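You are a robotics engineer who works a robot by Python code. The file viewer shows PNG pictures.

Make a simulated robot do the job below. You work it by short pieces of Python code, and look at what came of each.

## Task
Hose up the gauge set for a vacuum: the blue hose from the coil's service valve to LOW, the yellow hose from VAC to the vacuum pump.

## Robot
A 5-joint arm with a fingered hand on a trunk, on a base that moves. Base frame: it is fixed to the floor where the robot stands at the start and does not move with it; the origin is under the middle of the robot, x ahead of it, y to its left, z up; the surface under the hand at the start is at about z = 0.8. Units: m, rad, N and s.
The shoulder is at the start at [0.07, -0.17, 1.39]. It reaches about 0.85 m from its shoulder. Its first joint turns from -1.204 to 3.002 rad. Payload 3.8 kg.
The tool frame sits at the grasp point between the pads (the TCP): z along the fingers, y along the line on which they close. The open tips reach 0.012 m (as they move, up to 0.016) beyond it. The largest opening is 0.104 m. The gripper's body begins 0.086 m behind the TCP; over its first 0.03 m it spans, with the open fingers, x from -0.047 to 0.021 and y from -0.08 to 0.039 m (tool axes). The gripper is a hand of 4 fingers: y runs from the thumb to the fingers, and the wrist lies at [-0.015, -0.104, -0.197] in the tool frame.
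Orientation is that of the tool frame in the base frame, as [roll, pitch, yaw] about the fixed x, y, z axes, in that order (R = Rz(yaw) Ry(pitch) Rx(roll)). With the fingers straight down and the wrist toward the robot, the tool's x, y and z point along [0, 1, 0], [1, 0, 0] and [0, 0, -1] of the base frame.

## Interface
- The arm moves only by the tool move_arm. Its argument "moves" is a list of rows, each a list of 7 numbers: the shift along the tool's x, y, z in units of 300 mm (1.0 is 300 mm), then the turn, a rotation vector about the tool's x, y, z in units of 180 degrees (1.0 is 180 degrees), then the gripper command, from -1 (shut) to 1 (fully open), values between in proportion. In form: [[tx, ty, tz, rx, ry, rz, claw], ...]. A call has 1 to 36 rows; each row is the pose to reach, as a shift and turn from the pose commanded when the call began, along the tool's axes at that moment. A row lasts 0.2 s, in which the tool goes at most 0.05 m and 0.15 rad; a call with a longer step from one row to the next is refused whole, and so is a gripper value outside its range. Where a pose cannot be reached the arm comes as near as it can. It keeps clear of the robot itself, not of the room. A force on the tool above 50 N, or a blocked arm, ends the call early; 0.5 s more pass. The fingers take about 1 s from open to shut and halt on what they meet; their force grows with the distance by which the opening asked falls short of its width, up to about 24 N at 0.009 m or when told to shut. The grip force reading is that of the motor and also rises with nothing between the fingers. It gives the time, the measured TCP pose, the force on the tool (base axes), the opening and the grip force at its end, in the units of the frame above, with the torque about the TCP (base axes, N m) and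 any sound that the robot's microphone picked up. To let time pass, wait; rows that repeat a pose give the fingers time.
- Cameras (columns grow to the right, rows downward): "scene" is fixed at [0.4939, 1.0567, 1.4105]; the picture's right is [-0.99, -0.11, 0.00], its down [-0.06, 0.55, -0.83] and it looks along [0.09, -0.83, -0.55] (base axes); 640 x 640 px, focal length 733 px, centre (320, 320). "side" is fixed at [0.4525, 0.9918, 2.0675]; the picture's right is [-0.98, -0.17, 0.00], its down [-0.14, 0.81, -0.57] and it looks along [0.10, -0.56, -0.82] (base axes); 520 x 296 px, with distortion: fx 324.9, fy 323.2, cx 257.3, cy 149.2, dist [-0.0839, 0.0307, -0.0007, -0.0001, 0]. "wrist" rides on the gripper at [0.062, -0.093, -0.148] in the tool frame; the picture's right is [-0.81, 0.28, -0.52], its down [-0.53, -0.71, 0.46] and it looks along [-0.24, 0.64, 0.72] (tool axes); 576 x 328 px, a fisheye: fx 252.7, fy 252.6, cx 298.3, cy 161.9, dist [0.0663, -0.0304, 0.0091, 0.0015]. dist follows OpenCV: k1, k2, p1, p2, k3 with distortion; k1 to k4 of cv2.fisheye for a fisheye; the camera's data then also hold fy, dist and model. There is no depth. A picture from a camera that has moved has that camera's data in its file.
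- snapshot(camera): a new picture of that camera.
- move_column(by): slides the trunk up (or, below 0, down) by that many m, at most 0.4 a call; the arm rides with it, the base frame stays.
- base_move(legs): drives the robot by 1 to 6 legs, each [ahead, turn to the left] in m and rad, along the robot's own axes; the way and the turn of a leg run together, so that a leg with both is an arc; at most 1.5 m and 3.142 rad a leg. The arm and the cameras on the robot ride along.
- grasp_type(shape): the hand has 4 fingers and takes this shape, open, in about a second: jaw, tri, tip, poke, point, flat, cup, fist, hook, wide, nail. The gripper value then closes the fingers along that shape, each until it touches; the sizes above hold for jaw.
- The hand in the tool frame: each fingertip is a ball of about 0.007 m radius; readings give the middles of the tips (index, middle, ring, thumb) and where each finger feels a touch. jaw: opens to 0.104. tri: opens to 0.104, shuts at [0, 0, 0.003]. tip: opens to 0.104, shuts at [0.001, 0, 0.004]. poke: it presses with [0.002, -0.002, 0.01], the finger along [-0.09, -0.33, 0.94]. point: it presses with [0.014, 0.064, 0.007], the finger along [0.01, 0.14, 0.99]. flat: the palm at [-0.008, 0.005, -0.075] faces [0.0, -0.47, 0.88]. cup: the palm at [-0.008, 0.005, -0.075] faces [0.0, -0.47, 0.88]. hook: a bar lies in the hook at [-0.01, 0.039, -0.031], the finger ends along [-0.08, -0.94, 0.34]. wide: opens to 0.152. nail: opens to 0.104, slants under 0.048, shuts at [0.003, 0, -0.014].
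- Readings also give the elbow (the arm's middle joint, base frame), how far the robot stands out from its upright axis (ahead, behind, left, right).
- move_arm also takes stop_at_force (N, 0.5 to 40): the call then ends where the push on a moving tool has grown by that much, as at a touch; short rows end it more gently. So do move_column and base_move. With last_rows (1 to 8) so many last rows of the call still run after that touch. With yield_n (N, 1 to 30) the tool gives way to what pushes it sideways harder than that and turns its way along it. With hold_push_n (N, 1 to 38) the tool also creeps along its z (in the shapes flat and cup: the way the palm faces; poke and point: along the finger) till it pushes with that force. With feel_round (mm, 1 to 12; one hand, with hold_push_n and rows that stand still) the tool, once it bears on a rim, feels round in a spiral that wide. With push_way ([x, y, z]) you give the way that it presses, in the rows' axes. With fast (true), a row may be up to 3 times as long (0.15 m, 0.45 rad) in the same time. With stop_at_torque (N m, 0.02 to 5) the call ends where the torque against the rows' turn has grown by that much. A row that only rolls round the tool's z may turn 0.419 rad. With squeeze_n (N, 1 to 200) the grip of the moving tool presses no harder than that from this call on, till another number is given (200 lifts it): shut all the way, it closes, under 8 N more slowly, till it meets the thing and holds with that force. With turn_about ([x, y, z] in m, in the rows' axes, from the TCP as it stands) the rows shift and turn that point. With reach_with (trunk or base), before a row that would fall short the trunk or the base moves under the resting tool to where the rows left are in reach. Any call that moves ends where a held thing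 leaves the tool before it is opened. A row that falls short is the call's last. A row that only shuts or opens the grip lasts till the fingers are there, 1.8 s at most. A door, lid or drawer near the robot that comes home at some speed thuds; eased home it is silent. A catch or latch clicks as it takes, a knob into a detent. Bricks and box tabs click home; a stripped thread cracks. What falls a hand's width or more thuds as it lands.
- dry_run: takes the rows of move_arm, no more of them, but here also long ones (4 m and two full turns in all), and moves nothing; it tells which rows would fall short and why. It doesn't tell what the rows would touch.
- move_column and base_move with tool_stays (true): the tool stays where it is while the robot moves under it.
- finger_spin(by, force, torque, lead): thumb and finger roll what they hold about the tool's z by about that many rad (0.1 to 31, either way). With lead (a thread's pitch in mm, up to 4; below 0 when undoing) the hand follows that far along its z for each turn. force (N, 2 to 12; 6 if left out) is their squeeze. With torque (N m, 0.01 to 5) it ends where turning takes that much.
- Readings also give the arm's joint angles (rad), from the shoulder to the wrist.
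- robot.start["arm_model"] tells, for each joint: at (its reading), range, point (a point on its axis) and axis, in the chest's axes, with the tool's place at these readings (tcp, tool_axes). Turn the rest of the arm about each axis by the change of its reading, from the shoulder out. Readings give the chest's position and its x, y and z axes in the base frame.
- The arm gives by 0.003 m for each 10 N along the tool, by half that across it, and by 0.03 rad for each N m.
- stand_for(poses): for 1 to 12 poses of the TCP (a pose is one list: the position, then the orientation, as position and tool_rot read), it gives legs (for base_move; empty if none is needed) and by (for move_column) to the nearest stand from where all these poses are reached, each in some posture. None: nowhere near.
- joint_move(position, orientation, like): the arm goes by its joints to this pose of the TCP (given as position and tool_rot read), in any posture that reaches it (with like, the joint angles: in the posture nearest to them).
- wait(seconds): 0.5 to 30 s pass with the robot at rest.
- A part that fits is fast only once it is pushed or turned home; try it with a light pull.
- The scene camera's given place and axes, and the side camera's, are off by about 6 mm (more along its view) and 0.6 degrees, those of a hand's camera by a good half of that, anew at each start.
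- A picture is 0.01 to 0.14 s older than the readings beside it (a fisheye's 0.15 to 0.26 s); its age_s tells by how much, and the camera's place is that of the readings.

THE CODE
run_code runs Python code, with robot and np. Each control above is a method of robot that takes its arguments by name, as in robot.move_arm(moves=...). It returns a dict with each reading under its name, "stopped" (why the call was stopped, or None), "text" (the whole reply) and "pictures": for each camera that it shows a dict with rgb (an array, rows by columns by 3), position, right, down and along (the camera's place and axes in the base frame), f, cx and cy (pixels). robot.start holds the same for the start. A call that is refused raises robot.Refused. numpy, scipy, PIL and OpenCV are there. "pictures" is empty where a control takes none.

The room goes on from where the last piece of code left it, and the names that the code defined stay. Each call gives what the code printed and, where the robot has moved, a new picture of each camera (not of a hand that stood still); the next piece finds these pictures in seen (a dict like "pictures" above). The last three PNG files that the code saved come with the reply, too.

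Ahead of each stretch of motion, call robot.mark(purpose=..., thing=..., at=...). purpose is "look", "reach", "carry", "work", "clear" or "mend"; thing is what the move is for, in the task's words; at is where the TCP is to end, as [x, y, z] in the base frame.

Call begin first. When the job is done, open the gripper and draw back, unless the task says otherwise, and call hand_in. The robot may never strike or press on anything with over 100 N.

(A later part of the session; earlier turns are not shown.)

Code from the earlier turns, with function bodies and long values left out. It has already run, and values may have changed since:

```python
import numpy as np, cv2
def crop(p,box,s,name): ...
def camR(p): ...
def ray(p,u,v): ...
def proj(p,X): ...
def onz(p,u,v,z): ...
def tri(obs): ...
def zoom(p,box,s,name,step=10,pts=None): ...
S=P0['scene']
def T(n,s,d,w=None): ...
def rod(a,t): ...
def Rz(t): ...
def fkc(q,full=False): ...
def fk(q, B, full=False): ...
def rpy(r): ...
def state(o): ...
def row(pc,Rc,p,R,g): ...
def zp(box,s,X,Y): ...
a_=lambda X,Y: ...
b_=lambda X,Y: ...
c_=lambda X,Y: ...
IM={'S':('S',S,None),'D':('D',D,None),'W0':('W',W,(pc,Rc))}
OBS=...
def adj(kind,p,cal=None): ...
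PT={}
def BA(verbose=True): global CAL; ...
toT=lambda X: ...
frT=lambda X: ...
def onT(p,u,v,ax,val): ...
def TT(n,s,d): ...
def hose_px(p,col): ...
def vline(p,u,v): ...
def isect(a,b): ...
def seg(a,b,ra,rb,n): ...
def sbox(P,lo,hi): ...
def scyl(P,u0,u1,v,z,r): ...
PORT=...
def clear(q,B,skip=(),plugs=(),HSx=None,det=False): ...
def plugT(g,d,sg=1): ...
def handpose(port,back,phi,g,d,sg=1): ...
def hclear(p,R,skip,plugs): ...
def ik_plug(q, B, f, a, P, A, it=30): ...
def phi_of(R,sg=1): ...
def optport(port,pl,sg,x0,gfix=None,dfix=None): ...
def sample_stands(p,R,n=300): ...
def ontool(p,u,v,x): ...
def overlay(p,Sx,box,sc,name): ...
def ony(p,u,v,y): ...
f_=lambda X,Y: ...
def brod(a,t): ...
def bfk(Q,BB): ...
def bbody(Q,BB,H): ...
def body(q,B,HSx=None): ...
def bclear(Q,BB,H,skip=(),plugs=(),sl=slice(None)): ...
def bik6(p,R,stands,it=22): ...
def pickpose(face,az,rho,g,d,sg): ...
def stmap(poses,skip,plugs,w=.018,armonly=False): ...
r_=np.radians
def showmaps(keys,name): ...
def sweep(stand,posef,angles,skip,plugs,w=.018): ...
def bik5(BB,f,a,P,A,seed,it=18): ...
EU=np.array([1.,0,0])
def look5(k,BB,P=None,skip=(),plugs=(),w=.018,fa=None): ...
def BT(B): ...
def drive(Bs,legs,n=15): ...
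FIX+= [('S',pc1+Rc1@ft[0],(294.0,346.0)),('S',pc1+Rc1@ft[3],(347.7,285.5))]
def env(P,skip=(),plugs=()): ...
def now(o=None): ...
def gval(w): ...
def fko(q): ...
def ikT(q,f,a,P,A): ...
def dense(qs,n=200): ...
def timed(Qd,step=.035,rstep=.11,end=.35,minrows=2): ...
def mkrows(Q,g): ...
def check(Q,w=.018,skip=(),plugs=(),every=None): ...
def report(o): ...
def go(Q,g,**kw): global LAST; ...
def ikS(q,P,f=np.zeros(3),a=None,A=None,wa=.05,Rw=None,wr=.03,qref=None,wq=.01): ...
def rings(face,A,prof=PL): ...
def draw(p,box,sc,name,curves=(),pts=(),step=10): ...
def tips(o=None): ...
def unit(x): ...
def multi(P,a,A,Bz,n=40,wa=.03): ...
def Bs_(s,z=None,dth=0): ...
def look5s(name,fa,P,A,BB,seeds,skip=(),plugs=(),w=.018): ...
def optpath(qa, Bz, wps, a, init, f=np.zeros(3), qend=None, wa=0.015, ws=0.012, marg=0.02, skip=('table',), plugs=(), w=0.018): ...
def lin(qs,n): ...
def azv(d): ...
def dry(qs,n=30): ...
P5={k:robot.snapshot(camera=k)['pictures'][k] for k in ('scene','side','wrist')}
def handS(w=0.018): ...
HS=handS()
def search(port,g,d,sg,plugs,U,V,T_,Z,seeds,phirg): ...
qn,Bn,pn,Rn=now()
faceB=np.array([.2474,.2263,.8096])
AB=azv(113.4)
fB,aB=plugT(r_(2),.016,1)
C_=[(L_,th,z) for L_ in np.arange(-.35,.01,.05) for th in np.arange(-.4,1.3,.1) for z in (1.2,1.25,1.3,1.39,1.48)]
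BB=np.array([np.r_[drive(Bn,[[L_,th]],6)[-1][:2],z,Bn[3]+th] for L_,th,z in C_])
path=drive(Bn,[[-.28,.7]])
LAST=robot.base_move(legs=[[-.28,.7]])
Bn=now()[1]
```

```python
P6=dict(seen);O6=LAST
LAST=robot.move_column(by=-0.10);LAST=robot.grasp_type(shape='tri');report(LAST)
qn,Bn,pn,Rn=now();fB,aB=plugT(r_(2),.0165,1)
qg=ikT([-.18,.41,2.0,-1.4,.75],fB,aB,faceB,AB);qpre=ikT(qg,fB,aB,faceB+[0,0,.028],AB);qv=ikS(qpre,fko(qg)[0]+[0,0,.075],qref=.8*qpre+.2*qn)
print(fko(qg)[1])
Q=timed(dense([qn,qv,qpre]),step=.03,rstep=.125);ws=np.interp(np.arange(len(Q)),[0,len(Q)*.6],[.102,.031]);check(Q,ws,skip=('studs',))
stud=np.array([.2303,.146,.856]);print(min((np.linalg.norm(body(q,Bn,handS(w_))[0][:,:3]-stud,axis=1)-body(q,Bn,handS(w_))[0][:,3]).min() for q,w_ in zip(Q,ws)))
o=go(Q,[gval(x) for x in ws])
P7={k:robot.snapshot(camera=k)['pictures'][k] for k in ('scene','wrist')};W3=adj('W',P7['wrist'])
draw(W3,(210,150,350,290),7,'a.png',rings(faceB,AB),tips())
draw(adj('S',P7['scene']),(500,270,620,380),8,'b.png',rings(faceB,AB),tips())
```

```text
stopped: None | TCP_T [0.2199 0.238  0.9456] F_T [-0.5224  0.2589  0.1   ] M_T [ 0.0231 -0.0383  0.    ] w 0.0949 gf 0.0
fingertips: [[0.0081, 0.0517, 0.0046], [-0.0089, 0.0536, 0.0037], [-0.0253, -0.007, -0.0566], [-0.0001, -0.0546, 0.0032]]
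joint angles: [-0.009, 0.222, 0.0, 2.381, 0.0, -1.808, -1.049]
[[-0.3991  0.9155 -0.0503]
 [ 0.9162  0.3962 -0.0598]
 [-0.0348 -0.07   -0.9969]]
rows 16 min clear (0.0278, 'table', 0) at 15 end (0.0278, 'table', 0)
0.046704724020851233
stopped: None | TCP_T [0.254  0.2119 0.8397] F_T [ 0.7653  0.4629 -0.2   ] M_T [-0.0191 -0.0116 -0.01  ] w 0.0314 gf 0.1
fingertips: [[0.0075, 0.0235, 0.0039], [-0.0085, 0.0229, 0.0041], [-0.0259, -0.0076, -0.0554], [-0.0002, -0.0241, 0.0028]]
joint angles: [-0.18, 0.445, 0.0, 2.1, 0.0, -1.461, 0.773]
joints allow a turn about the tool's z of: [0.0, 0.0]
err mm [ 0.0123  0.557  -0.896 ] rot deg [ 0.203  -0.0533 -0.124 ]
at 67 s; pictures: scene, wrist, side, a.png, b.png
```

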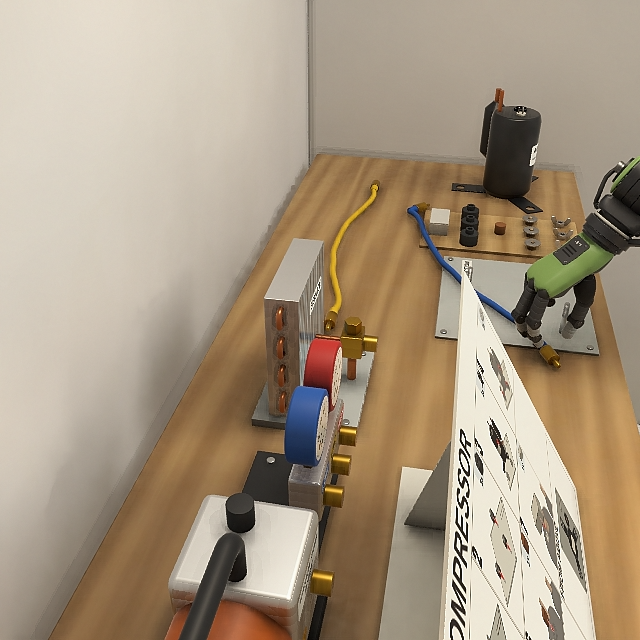

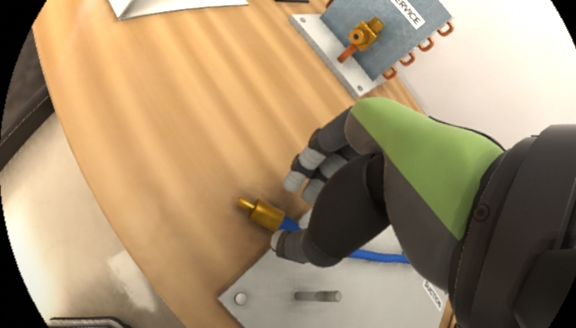

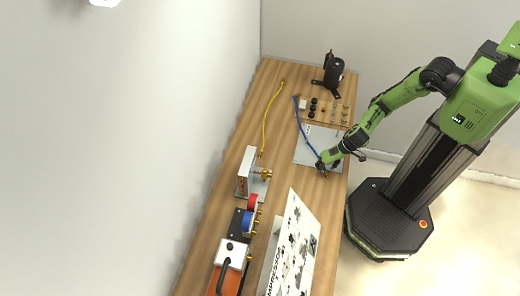

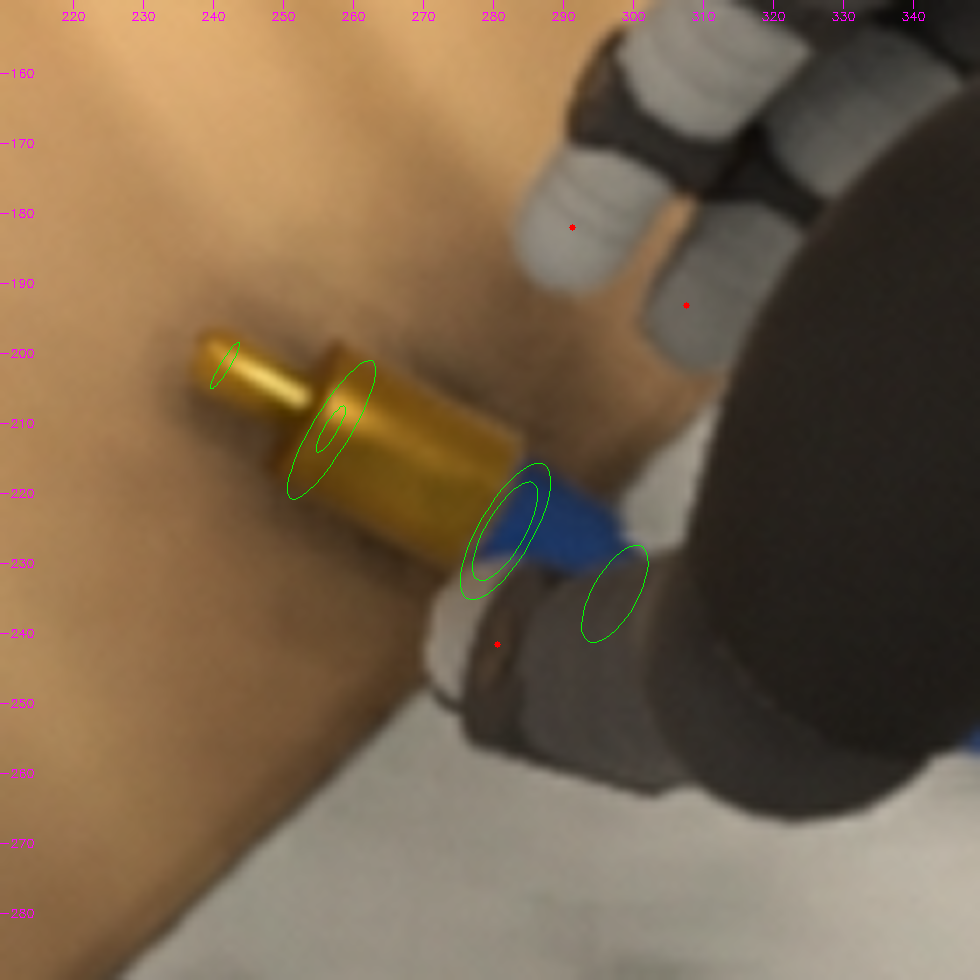

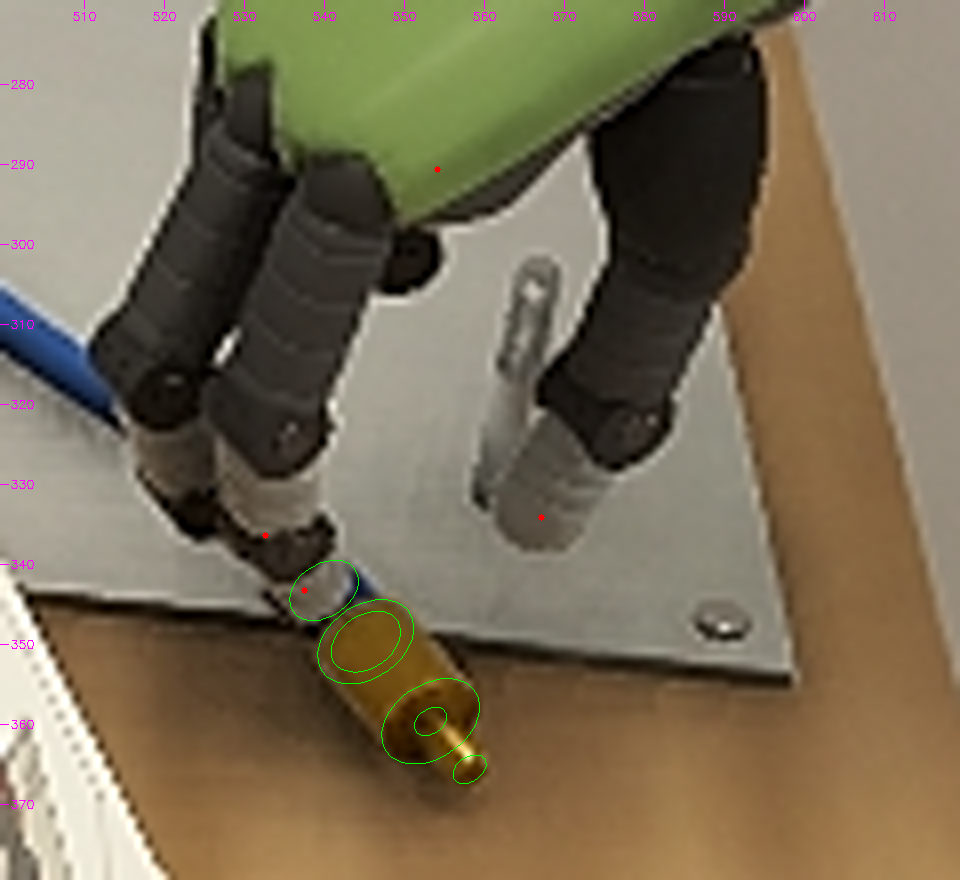

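```python
zoom(P7['wrist'],(285,0,400,100),10,'a.png')
zoom(P7['wrist'],(200,270,360,328),7,'b.png')
zoom(P6['wrist'],(110,110,330,290),6,'c.png')
```

```text
at 67 s; pictures: a.png, b.png, c.png
```

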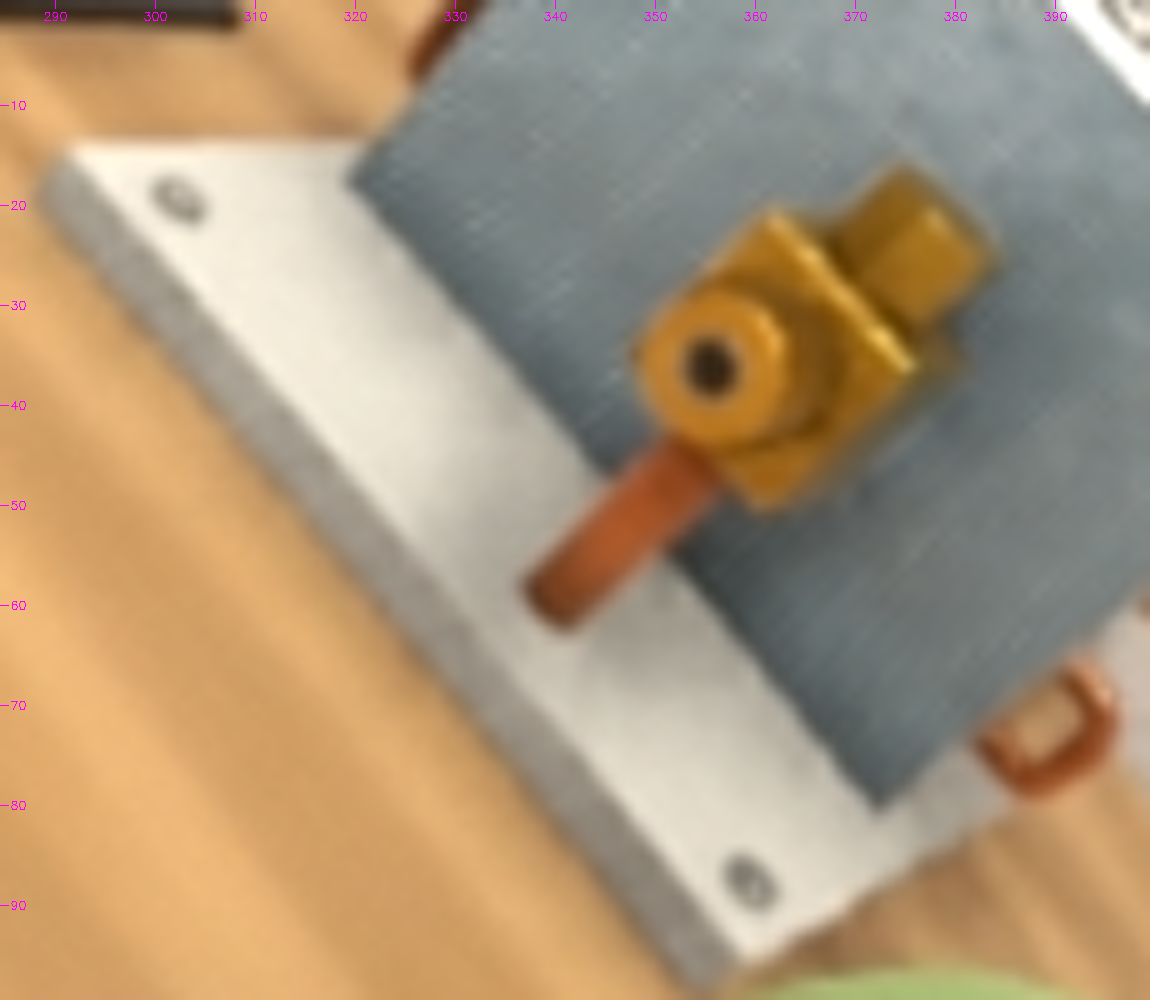

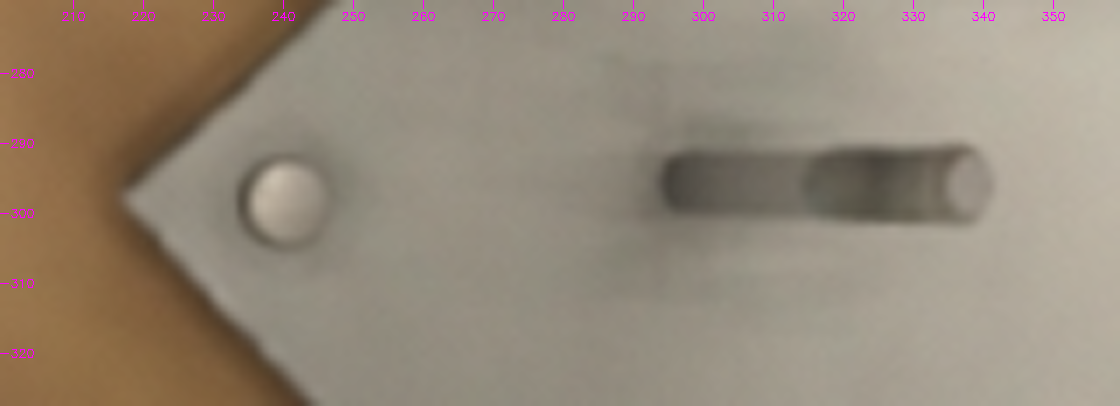

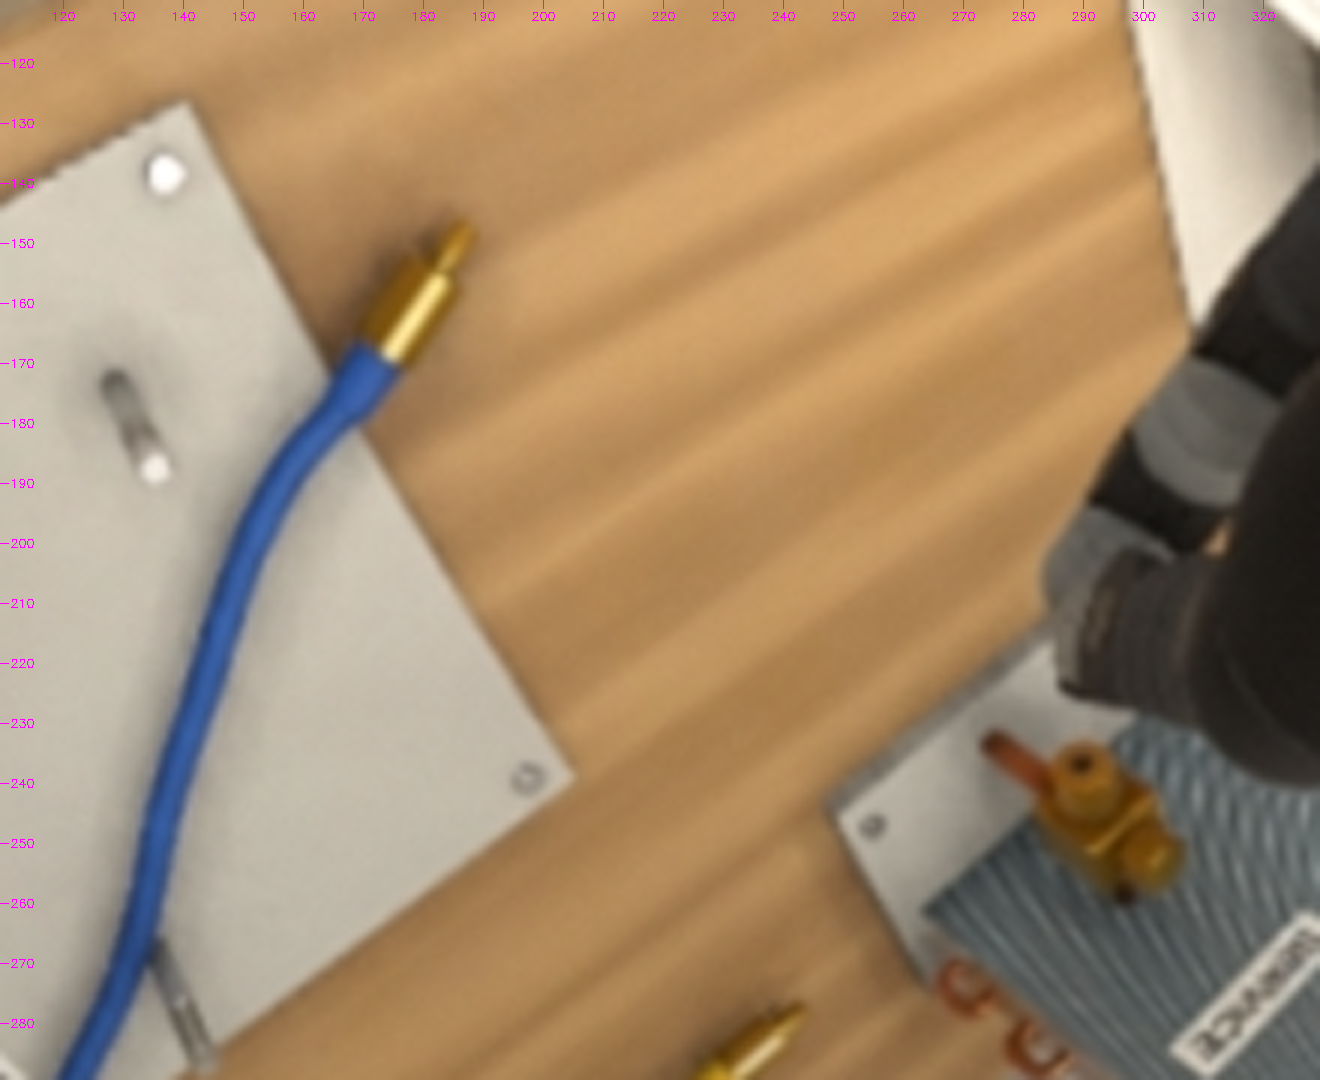

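```python
IM['W5']=('W',P5['wrist'],None);IM['W6']=('W',P6['wrist'],None);IM['W7']=('W',P7['wrist'],None)
OBS['valve'].update({'W7':(355.6,36.2),'W6':(289.6,236.8)})
OBS['cs']['W7']=(302.6,19.3)
OBS['cs2']={'W7':(359.6,87.5),'W6':(254.9,247.2),'W5':(262.5,34.8),'S':(363.2,353.3)}
OBS['pl3'].update({'W7':(217,297.7),'W6':(140.5,126.2)});OBS['pl4'].update({'W6':(205.3,238.7),'W5':(188,40.5)});OBS['pl1']['W5']=(115.5,206.7)
OBS['sc3']={'S':a_(1081,1063),'W7':(240.6,298.2),'W6':(137,138.2)}
OBS['sc4']={'S':a_(201,967),'W6':(197.4,239),'W5':(177,43.3)}
OBS['sc1']['W5']=(109.5,197.3)
OBS['stud']={'S':(566.8,303),'W7':(337.7,295.8),'W6':(135.3,187.3)}
OBS['Bface']={'S':(553.3,359.6),'W7':(253,208.3),'W6':(181.7,155.5)}
OBS['Brear']={'S':(544.8,349.3),'W7':(279.7,221.8),'W6':(173,168)}
OBS['Btip']={'S':(558.6,366.3),'W7':(238.3,200.3),'W6':(187.2,147)}
q_,B_,p_,R_=state(LAST);ft=np.array(LAST['fingertips'])
FIX+=[('W7',p_+R_@ft[0],(291.2,183.3)),('W7',p_+R_@ft[1],(309,194.5))]
BA()
for n in ['valve','HIGH','VAC','LOW','pump','btop','gus','stud','Bface','Brear','Btip','pl3']: print(n,toT(PT[n]))
PP={n:toT(PT[n]) for n in PORT};Sc=adj('S',S)
```

```text
{'S': array([ 0.0026, -0.0046,  0.0018, -0.0015, -0.0053, -0.0041]), 'D': array([ 0.01  , -0.0089, -0.0044, -0.0009, -0.0004,  0.0025]), 'W': array([ 0.0032, -0.0021,  0.002 , -0.0036, -0.0024, -0.0036])} 47.36907686792071
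{('g1', 'D'): [0.3, -1.2], ('pl1', 'W0'): [-0.1, -0.9], ('valve', 'W6'): [-1.5, 1.1], ('stud', 'W6'): [-0.2, -1.1], ('valve', 'W7'): [0.5, -1.0], ('cs2', 'W7'): [0.2, -2.2], ('fix', 'S', (387.8, 76.3)): [-0.5, -0.9], ('fix', 'S', (449, 77.3)): [-0.3, -1.4], ('fix', 'S', (294.0, 346.0)): [-1.3, -0.7], ('fix', 'S', (347.7, 285.5)): [0.3, -1.2], ('fix', 'W7', (309, 194.5)): [-1.4, 0.3]}
valve [0.4808 0.3246 0.8696]
HIGH [0.4811 0.4999 0.8699]
VAC [0.4809 0.5438 0.8701]
LOW [0.4811 0.5885 0.8699]
pump [0.4731 0.6896 0.8705]
btop [0.3886 0.465  1.067 ]
gus [0.42   0.551  0.8021]
stud [0.23   0.1527 0.855 ]
Bface [0.2463 0.2307 0.8102]
Brear [0.2567 0.2091 0.8117]
Btip [0.2405 0.2429 0.8094]
pl3 [0.1814 0.1976 0.8058]
at 67 s; pictures: none, as the robot has not moved
```

```python
qn,Bn,pn,Rn=now();AB=azv(115)
faceB=np.array([.2465,.2302,.8096]);fB,aB=plugT(r_(2),.0165,1)
qm=ikT(qn,fB,aB,faceB+[0,0,.016],AB);qg=ikT(qm,fB,aB,faceB+[0,0,-.005],AB)
o=go(timed(dense([qn,qm,qg]),step=.007,minrows=4),gval(.030),stop_at_force=3);print(tips())
qn,Bn,pn,Rn=now()
q2=ikT(qn,np.zeros(3),aB,pn+[0,0,-.003],Rn@aB)
o=go(np.array([(qn+q2)/2,q2,q2,q2]),[-.55,-1,-1,-1]);print(tips())
import re,ast
def touches(o=None):
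    o=o or LAST;m=re.search(r'^touch: (.*)$',o['text'],re.M)
    if not m: return [None]*4
    return ast.literal_eval(re.sub(r'-(?=[,\]])','None',m.group(1)))
qn,Bn,pn,Rn=now();print([None if t is None else pn+Rn@t for t in touches()])
P8={k:robot.snapshot(camera=k)['pictures'][k] for k in ('scene','wrist')};W3=adj('W',P8['wrist'])
draw(W3,(230,150,350,270),8,'a.png',rings(faceB,AB),tips())
draw(adj('S',P8['scene']),(510,310,590,385),12,'b.png',rings(faceB,AB),tips())
```

```text
stopped: stopped in row 7: the force on the tool changed by as much as was asked; the commanded pose now lies on the row's line, as far along as the tool got | TCP_T [0.2551 0.2146 0.8128] F_T [-0.1753 -0.3151  0.2   ] M_T [0.0283 0.0223 0.01  ] w 0.032 gf 0.1
fingertips: [[0.0094, 0.0216, 0.0039], [-0.0085, 0.0229, 0.0041], [-0.0259, -0.0076, -0.0554], [-0.0002, -0.0241, 0.0028]]
touch: [[0.0134, 0.0232, 0.0119], -, -, -]
joint angles: [-0.18, 0.414, 0.0, 2.014, 0.0, -1.379, 0.728]
joints allow a turn about the tool's z of: [0.0, 0.0]
stopped in row 7: the force on the tool changed by as much as was asked; the commanded pose now lies on the row's line, as far along as the tool got
err mm [ 1.5098 -0.8718  5.2076] rot deg [ 0.2954 -0.5154  0.1861]
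[[0.2705 0.232  0.8074]
 [0.2793 0.2164 0.8077]
 [0.2612 0.1909 0.8694]
 [0.2333 0.204  0.8113]]
stopped: None | TCP_T [0.2535 0.2167 0.812 ] F_T [1.3038 0.0046 5.2   ] M_T [ 0.083  -0.0335 -0.02  ] w 0.0188 gf 23.4
mean force: [1.46, -0.05, 4.71]
fingertips: [[0.0088, 0.0163, 0.0025], [-0.0103, 0.0144, 0.0015], [-0.0243, -0.0052, -0.0639], [0.0011, -0.0112, 0.0002]]
touch: [[0.0087, 0.0118, 0.0042], [-0.0074, 0.0109, 0.0036], -, [0.0011, -0.0065, 0.0026]]
joint angles: [-0.171, 0.407, 0.0, 2.007, 0.0, -1.386, 0.719]
joints allow a turn about the tool's z of: [0.0, 0.0]
err mm [-1.5799  2.1803  2.2   ] rot deg [-0.3749 -0.0124  0.045 ]
[[0.2644 0.2315 0.8082]
 [0.2709 0.2135 0.81  ]
 [0.2616 0.1965 0.877 ]
 [0.2429 0.2129 0.8124]]
[array([0.2603, 0.2293, 0.8067]), array([0.2664, 0.2145, 0.808 ]), None, array([0.2471, 0.2148, 0.8098])]
at 70 s; pictures: scene, wrist, side, a.png, b.png
```

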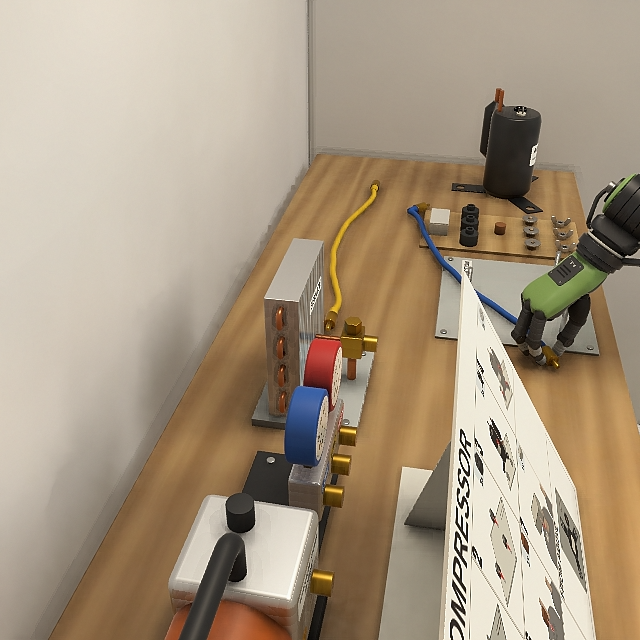

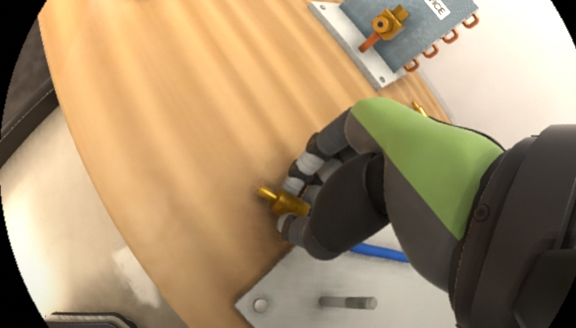

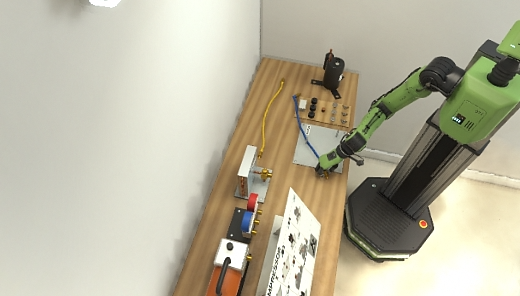

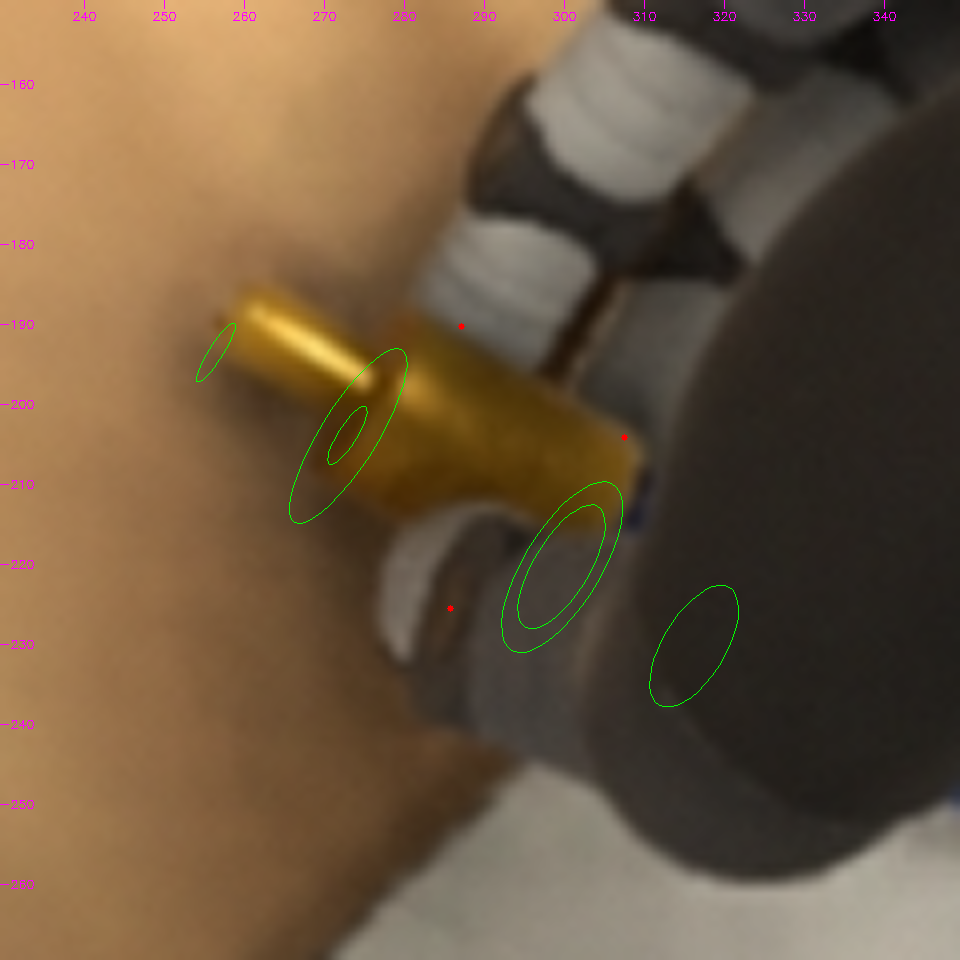

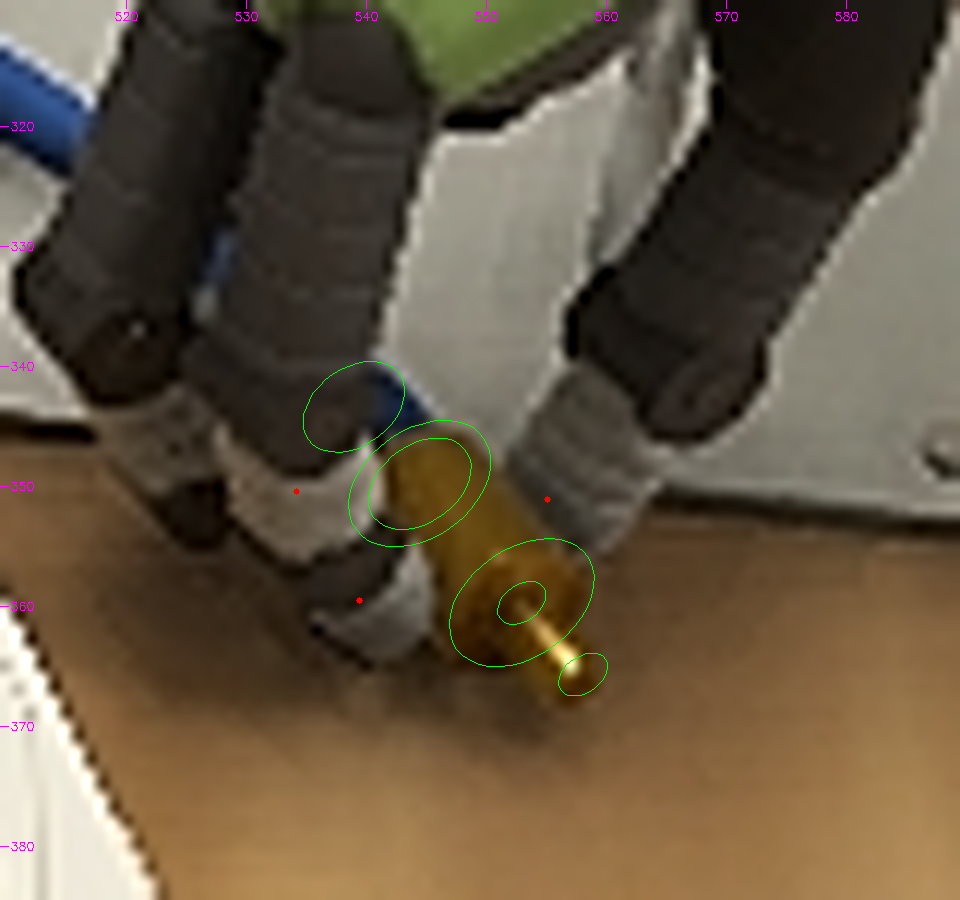

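```python
qn,Bn,pn,Rn=now();c0=np.array([0,.002,.003]);cw=pn+Rn@c0
fB,aB=plugT(r_(1),.0165,1)
q2=ikT(qn,c0,aB,cw+[0,0,-.0035],azv(123));print(fko(q2)[1][2],Rn[2])
o=go(lin([qn,q2],5)[1:],-1,squeeze_n=7);print(tips())
qn,Bn,pn,Rn=now();print([None if t is None else pn+Rn@t for t in touches()])
LAST=robot.move_arm(moves=[[0,0,0,0,0,0,-1]]*2,squeeze_n=200);report(LAST);print(tips())
qn,Bn,pn,Rn=now();print([None if t is None else pn+Rn@t for t in touches()])
```

```text
[-0.0174  0.0513 -0.9985] [-0.04   -0.0605 -0.9974]
stopped: None | TCP_T [0.2525 0.2159 0.8111] F_T [ 0.8776 -0.9326 10.9   ] M_T [-0.0535  0.1662 -0.04  ] w 0.0212 gf 7.5
fingertips: [[0.0082, 0.0172, 0.0028], [-0.0087, 0.0151, 0.0033], [-0.0253, -0.0043, -0.0658], [0.0006, -0.0122, 0.0014]]
touch: [[0.0084, 0.0123, 0.0034], [-0.0083, 0.0112, 0.0026], -, [0.0032, -0.011, 0.0065]]
joint angles: [-0.269, 0.443, 0.0, 2.032, 0.0, -1.166, 0.682]
joints allow a turn about the tool's z of: [0.0, 0.0]
err mm [-0.9008 -0.3226  2.8202] rot deg [ 0.348   0.1404 -0.0892]
[[0.2626 0.2322 0.8091]
 [0.27   0.2169 0.8087]
 [0.2593 0.1911 0.8769]
 [0.242  0.2099 0.8091]]
[array([0.2584, 0.2297, 0.8083]), array([0.2665, 0.2151, 0.8092]), None, array([0.2419, 0.2128, 0.804 ])]
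stopped: None | TCP_T [0.2505 0.2154 0.8116] F_T [ 1.1652 -2.013  10.9   ] M_T [-0.1125  0.1515  0.02  ] w 0.0182 gf 23.6
mean force: [0.17, -1.87, 10.54]
fingertips: [[0.0079, 0.0159, 0.0029], [-0.0099, 0.0149, 0.0027], [-0.0246, -0.0045, -0.0645], [-0.0005, -0.0112, 0.0004]]
touch: [[0.0077, 0.0116, 0.0029], [-0.0085, 0.0103, 0.0023], -, [0.0011, -0.0092, 0.0052]]
joint angles: [-0.271, 0.442, 0.0, 2.033, 0.0, -1.168, 0.682]
joints allow a turn about the tool's z of: [0.0, 0.0]
[[0.2597 0.2307 0.8094]
 [0.2685 0.2152 0.8098]
 [0.257  0.1911 0.8761]
 [0.2414 0.2089 0.8106]]
[array([0.2562, 0.2282, 0.8092]), array([0.2639, 0.2139, 0.8099]), None, array([0.2425, 0.2114, 0.8059])]
at 72 s; pictures: scene, wrist, side
```

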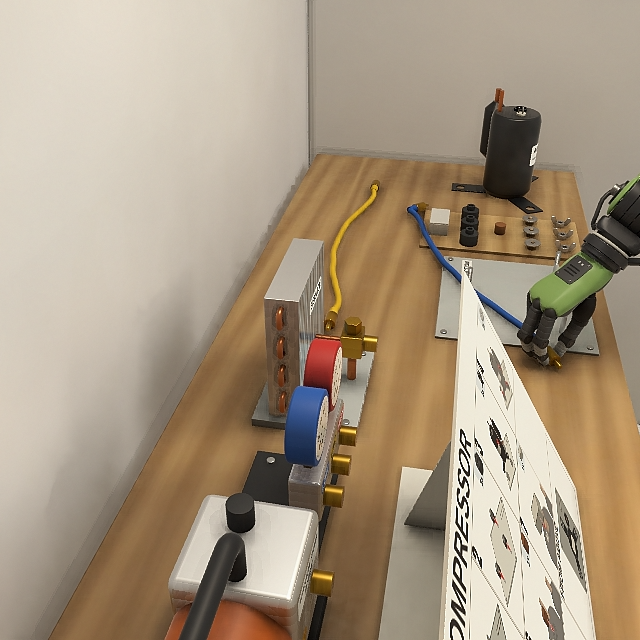

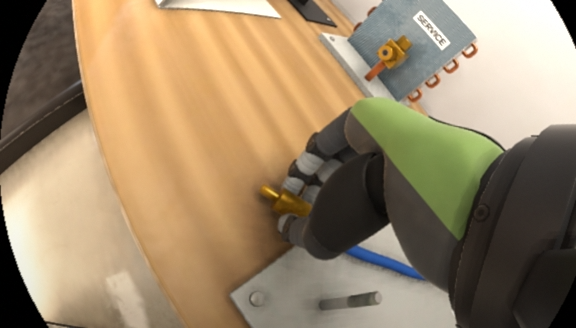

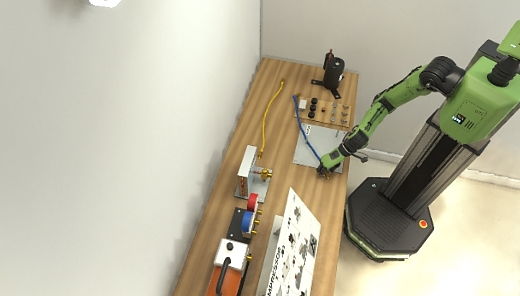

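```python
qn,Bn,pn,Rn=now();fB,aB=plugT(r_(1),.015,1)
Bq=Bn.copy();Bq[2]+=.10;print(fk(qn,Bq)[0])
wps=[([.275,.16,.97],[-.45,.85,.2],.6),([.315,.09,1.02],[-.4,.85,.35],.6),([.36,.02,1.06],[-.3,.85,.5],1)]
QA=optpath(qn,Bq,wps,aB,lin([qn,[-.5,.9,2.1,-1.5,1.2]],3),wa=.02)
for L_,th in ((.33,.1),(.36,.1),(.33,.2),(.36,0),(.30,.2),(.36,.2)):
    b=drive(Bn,[[L_,th]])[-1];b[2]=1.48
    print(L_,th,'hand after ride',fk(QA[-1],b)[0],'column u',round(b[0]-.06*np.cos(b[3])+.14*np.sin(b[3]),3))
    for back in (0,.018): look5s('LOW',plugT(r_(2),.015,1),PP['LOW']-[back,0,0],EU,[b],[[.4,.2,.9,-1.7,2.5]],('LOW',))
```

```text
[0.2511 0.2153 0.9103]
   [0.275 0.16  0.97 ] [-0.43  0.76  2.24 -1.28  1.19] a [-0.35  0.94  0.05] z [ 0.1   0.07 -0.99] (0.0987, 'studs', 18)
   [0.315 0.092 1.019] [-0.59  1.13  2.33 -1.52  1.68] a [-0.1   0.99 -0.03] z [ 0.22 -0.02 -0.98] (0.1454, 'studs', 18)
   [0.36  0.021 1.06 ] [-0.77  1.4   2.32 -1.8   2.15] a [ 0.23  0.97 -0.04] z [ 0.41 -0.15 -0.9 ] (0.1832, 'studs', 18)
0.33 0.1 hand after ride [0.52   0.3674 1.1491] column u 0.034
   LOW [-0.065  0.323  1.48   1.109] [ 0.59  0.27  0.56 -1.52  2.48] roll 13.6 sv 0.038 [(0.0044, 'pVAC', 2), (0.0109, 'g1', 8)]
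   LOW [-0.065  0.323  1.48   1.109] [ 0.52  0.25  0.7  -1.59  2.5 ] roll 13.4 sv 0.047 [(0.0033, 'board', 49), (0.0144, 'gus', 29)]
0.36 0.1 hand after ride [0.5347 0.3935 1.1491] column u 0.049
   LOW [-0.05   0.349  1.48   1.109] [ 0.47  0.27  0.76 -1.64  2.49] roll 10.9 sv 0.052 [(0.0056, 'pVAC', 2), (0.011, 'g1', 8)]
   LOW [-0.05   0.349  1.48   1.109] [ 0.41  0.25  0.87 -1.69  2.52] roll 11.2 sv 0.058 [(0.002, 'board', 49), (0.0148, 'gus', 29)]
0.33 0.2 hand after ride [0.4979 0.4329 1.1491] column u 0.03
   LOW [-0.079  0.33   1.48   1.209] [ 0.68  0.36  0.3  -1.45  2.48] roll 8.1 sv 0.023 [(0.0067, 'pVAC', 1), (0.0109, 'g2', 8)]
   LOW [-0.079  0.33   1.48   1.209] [ 0.59  0.33  0.48 -1.56  2.51] roll 6.5 sv 0.035 [(-0.0003, 'board', 49), (0.0157, 'gus', 29)]
0.36 0 hand after ride [0.5517 0.3259 1.1491] column u 0.052
   LOW [-0.034  0.34   1.48   1.009] [ 0.42  0.18  0.91 -1.6   2.47] roll 19.1 sv 0.061 [(0.0021, 'pVAC', 2), (0.0109, 'g1', 8)]
   LOW [-0.034  0.34   1.48   1.009] [ 0.36  0.16  1.   -1.63  2.48] roll 20.0 sv 0.067 [(0.0065, 'board', 49), (0.0131, 'gus', 29)]
0.3 0.2 hand after ride [0.4845 0.4061 1.1491] column u 0.017
   LOW [-0.093  0.304  1.48   1.209] --
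   LOW [-0.093  0.304  1.48   1.209] [ 0.8   0.34  0.09 -1.29  2.47] roll 12.3 sv 0.007 [(0.0028, 'board', 49), (0.0146, 'gus', 29)]
0.36 0.2 hand after ride [0.5112 0.4597 1.1491] column u 0.044
   LOW [-0.066  0.357  1.48   1.209] [ 0.54  0.35  0.55 -1.62  2.5 ] roll 3.8 sv 0.041 [(0.0078, 'pVAC', 1), (0.0109, 'g2', 8)]
   LOW [-0.066  0.357  1.48   1.209] [ 0.47  0.33  0.67 -1.69  2.53] roll 3.1 sv 0.048 [(-0.0015, 'board', 49), (0.0164, 'gus', 29)]
at 72 s; pictures: none, as the robot has not moved
```

```python
wps=[([.278,.16,.965],[-.45,.87,.15],.6),([.32,.095,1.015],[-.35,.9,.3],.6),([.365,.035,1.06],[-.2,.9,.4],1)]
QA=optpath(qn,Bq,wps,aB,lin([qn,[-.3,.9,2.2,-1.6,.8]],3),wa=.08,ws=.008)
```

```text
[0.278 0.159 0.966] [-0.57  0.91  2.2  -1.01  1.36] a [-0.45  0.88  0.15] z [ 0.08  0.19 -0.98] (0.0937, 'studs', 18)
   [0.318 0.111 1.007] [-0.82  1.44  2.27 -1.19  2.09] a [-0.21  0.97  0.12] z [ 0.14  0.14 -0.98] (0.1345, 'studs', 18)
   [0.366 0.043 1.059] [-1.06  1.74  2.31 -1.73  2.8 ] a [0.19 0.96 0.21] z [ 0.5   0.07 -0.86] (0.1827, 'studs', 18)
at 72 s; pictures: none, as the robot has not moved
```

```python
for P3,A3 in (([.36,.04,1.07],[-.2,.55,.8]),([.36,.08,1.08],[-.2,.55,.8]),([.38,.1,1.07],[-.2,.7,.7])):
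    wps=[([.275,.175,.965],[-.45,.85,.25],.6),(list((np.array(P3)+[.275,.175,.975])/2),[-.35,.75,.55],.6),(P3,A3,1)]
    QA=optpath(qn,Bq,wps,aB,lin([qn,[-.6,.9,1.9,.3,.3]],3),wa=.06,ws=.008);print()
```

```text
[0.274 0.173 0.969] [-0.54  0.87  2.2  -1.01  1.39] a [-0.4   0.89  0.22] z [ 0.06  0.25 -0.97] (0.0967, 'studs', 18)
   [0.324 0.142 0.988] [-0.8   1.43  2.12 -0.83  2.16] a [-0.27  0.91  0.31] z [-0.01  0.3  -0.95] (0.1164, 'studs', 9)
   [0.36  0.042 1.068] [-0.92  1.61  1.09  1.21  2.49] a [-0.2   0.57  0.8 ] z [-0.82  0.34 -0.46] (0.1794, 'studs', 29)

   [0.275 0.173 0.968] [-0.56  0.9   2.19 -0.94  1.43] a [-0.42  0.87  0.25] z [ 0.05  0.27 -0.96] (0.0955, 'studs', 18)
   [0.325 0.163 0.99 ] [-0.79  1.46  2.05 -0.6   2.19] a [-0.34  0.85  0.4 ] z [-0.11  0.37 -0.92] (0.1173, 'studs', 9)
   [0.36  0.082 1.078] [-0.87  1.65  1.17  1.12  2.55] a [-0.2   0.56  0.8 ] z [-0.81  0.35 -0.47] (0.19, 'studs', 29)

   [0.278 0.172 0.964] [-0.68  1.09  2.08 -0.58  1.64] a [-0.52  0.77  0.37] z [-0.07  0.38 -0.92] (0.0917, 'studs', 18)
   [0.33  0.145 1.01 ] [-0.9   1.68  1.56  0.45  2.42] a [-0.38  0.66  0.65] z [-0.62  0.33 -0.71] (0.131, 'studs', 9)
   [0.38 0.1  1.07] [-0.96  1.8   1.18  1.01  2.68] a [-0.19  0.72  0.67] z [-0.79  0.27 -0.55] (0.1873, 'studs', 10)
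at 72 s; pictures: none, as the robot has not moved
```

```python
S5=adj('S',P5['scene']);W5=adj('W',P5['wrist'])
Sn=adj('S',robot.snapshot(camera='scene')['pictures']['scene']);Dn=adj('D',robot.snapshot(camera='side')['pictures']['side'])
zoom(Sn,(398,190,462,262),14,'a.png',step=5);zoom(W5,(90,230,170,328),10,'b.png',step=5);zoom(Dn,(280,85,325,135),18,'c.png',step=5)
print([toT(PT[n]) for n in ('box1','box4','tray1','tray2')])
```

```text
[array([ 0.4428, -0.1257,  0.83  ]), array([ 0.4434, -0.188 ,  0.8303]), array([ 0.4559, -0.0816,  0.8056]), array([ 0.4561, -0.2316,  0.8055])]
at 72 s; pictures: a.png, b.png, c.png
```

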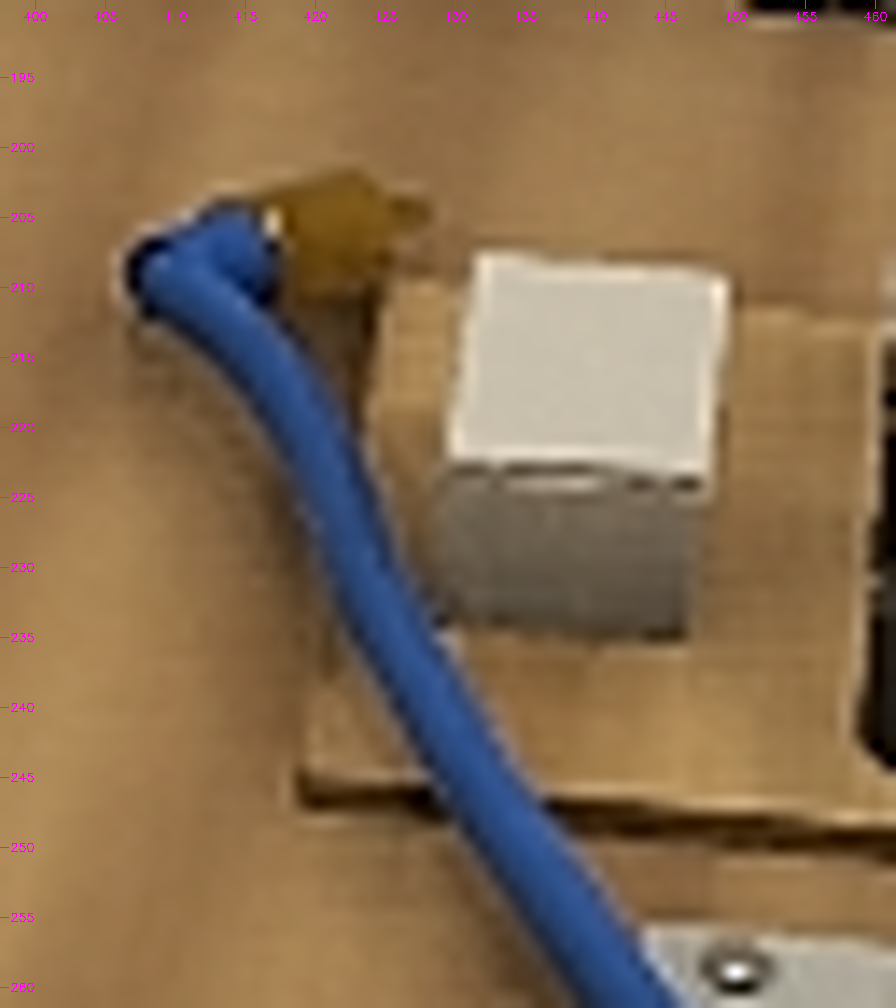

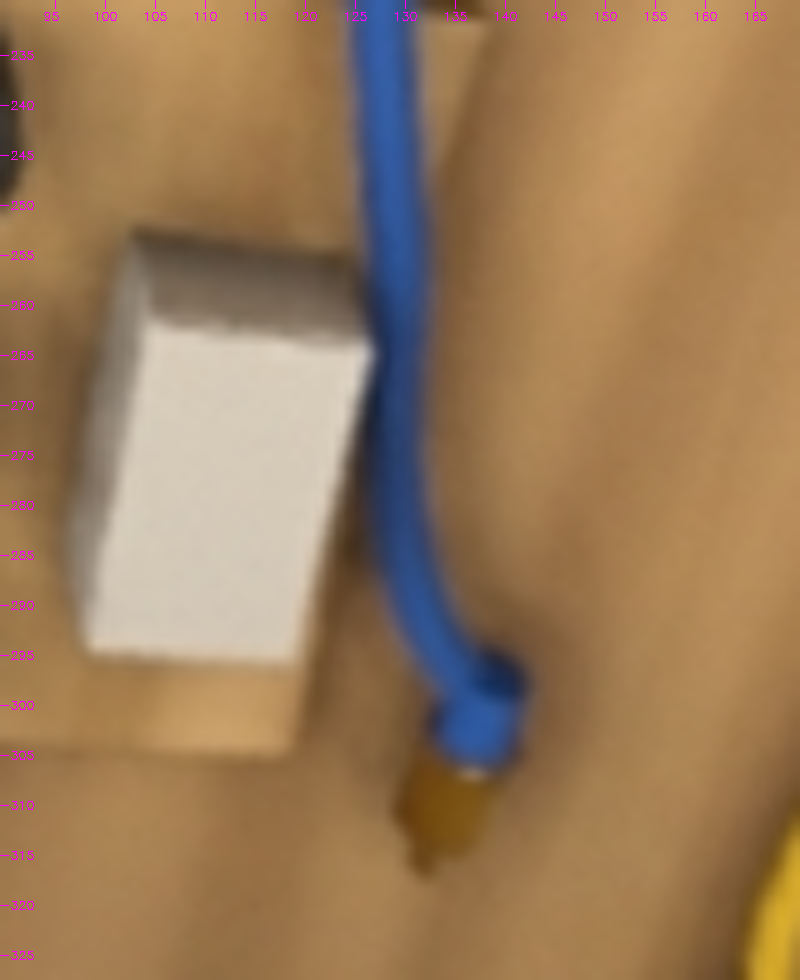

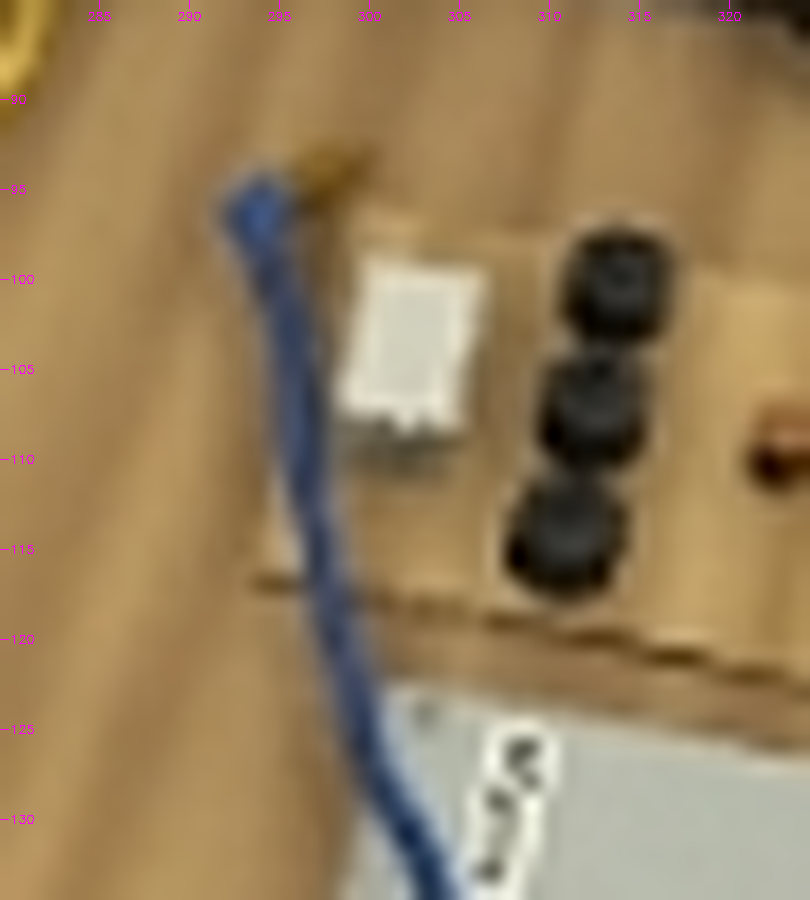

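```python
robot.mark(purpose='carry',thing='blue hose',at=list(map(float,frT(PP['valve']-[.015,0,0]))))
LAST=robot.move_column(by=0.10);report(LAST)
P9={k:robot.snapshot(camera=k)['pictures'][k] for k in ('scene','wrist','side')};qn,Bn,pn,Rn=now()
fB,aB=plugT(r_(1),.015,1);fB=fB+[0,.002,0]
draw(adj('W',P9['wrist']),(230,150,350,270),8,'a.png',rings(pn+Rn@fB,Rn@aB),tips())
draw(adj('S',P9['scene']),(400,180,620,360),5,'b.png',rings(pn+Rn@fB,Rn@aB),tips())
```

```text
stopped: None | TCP_T [0.2534 0.2148 0.9052] F_T [-0.6221  0.2509 -1.5   ] M_T [ 0.055   0.0646 -0.01  ] w 0.0169 gf 23.7
fingertips: [[0.0079, 0.0159, 0.0029], [-0.0104, 0.0145, 0.0037], [-0.0243, -0.0037, -0.066], [0.0012, -0.0117, 0.0009]]
touch: [[0.0078, 0.0111, 0.0036], [-0.0095, 0.0107, 0.0028], -, [0.0013, -0.0071, 0.0015]]
joint angles: [-0.271, 0.442, 0.0, 2.023, 0.0, -1.162, 0.679]
at 74 s; pictures: scene, wrist, side, a.png, b.png
```

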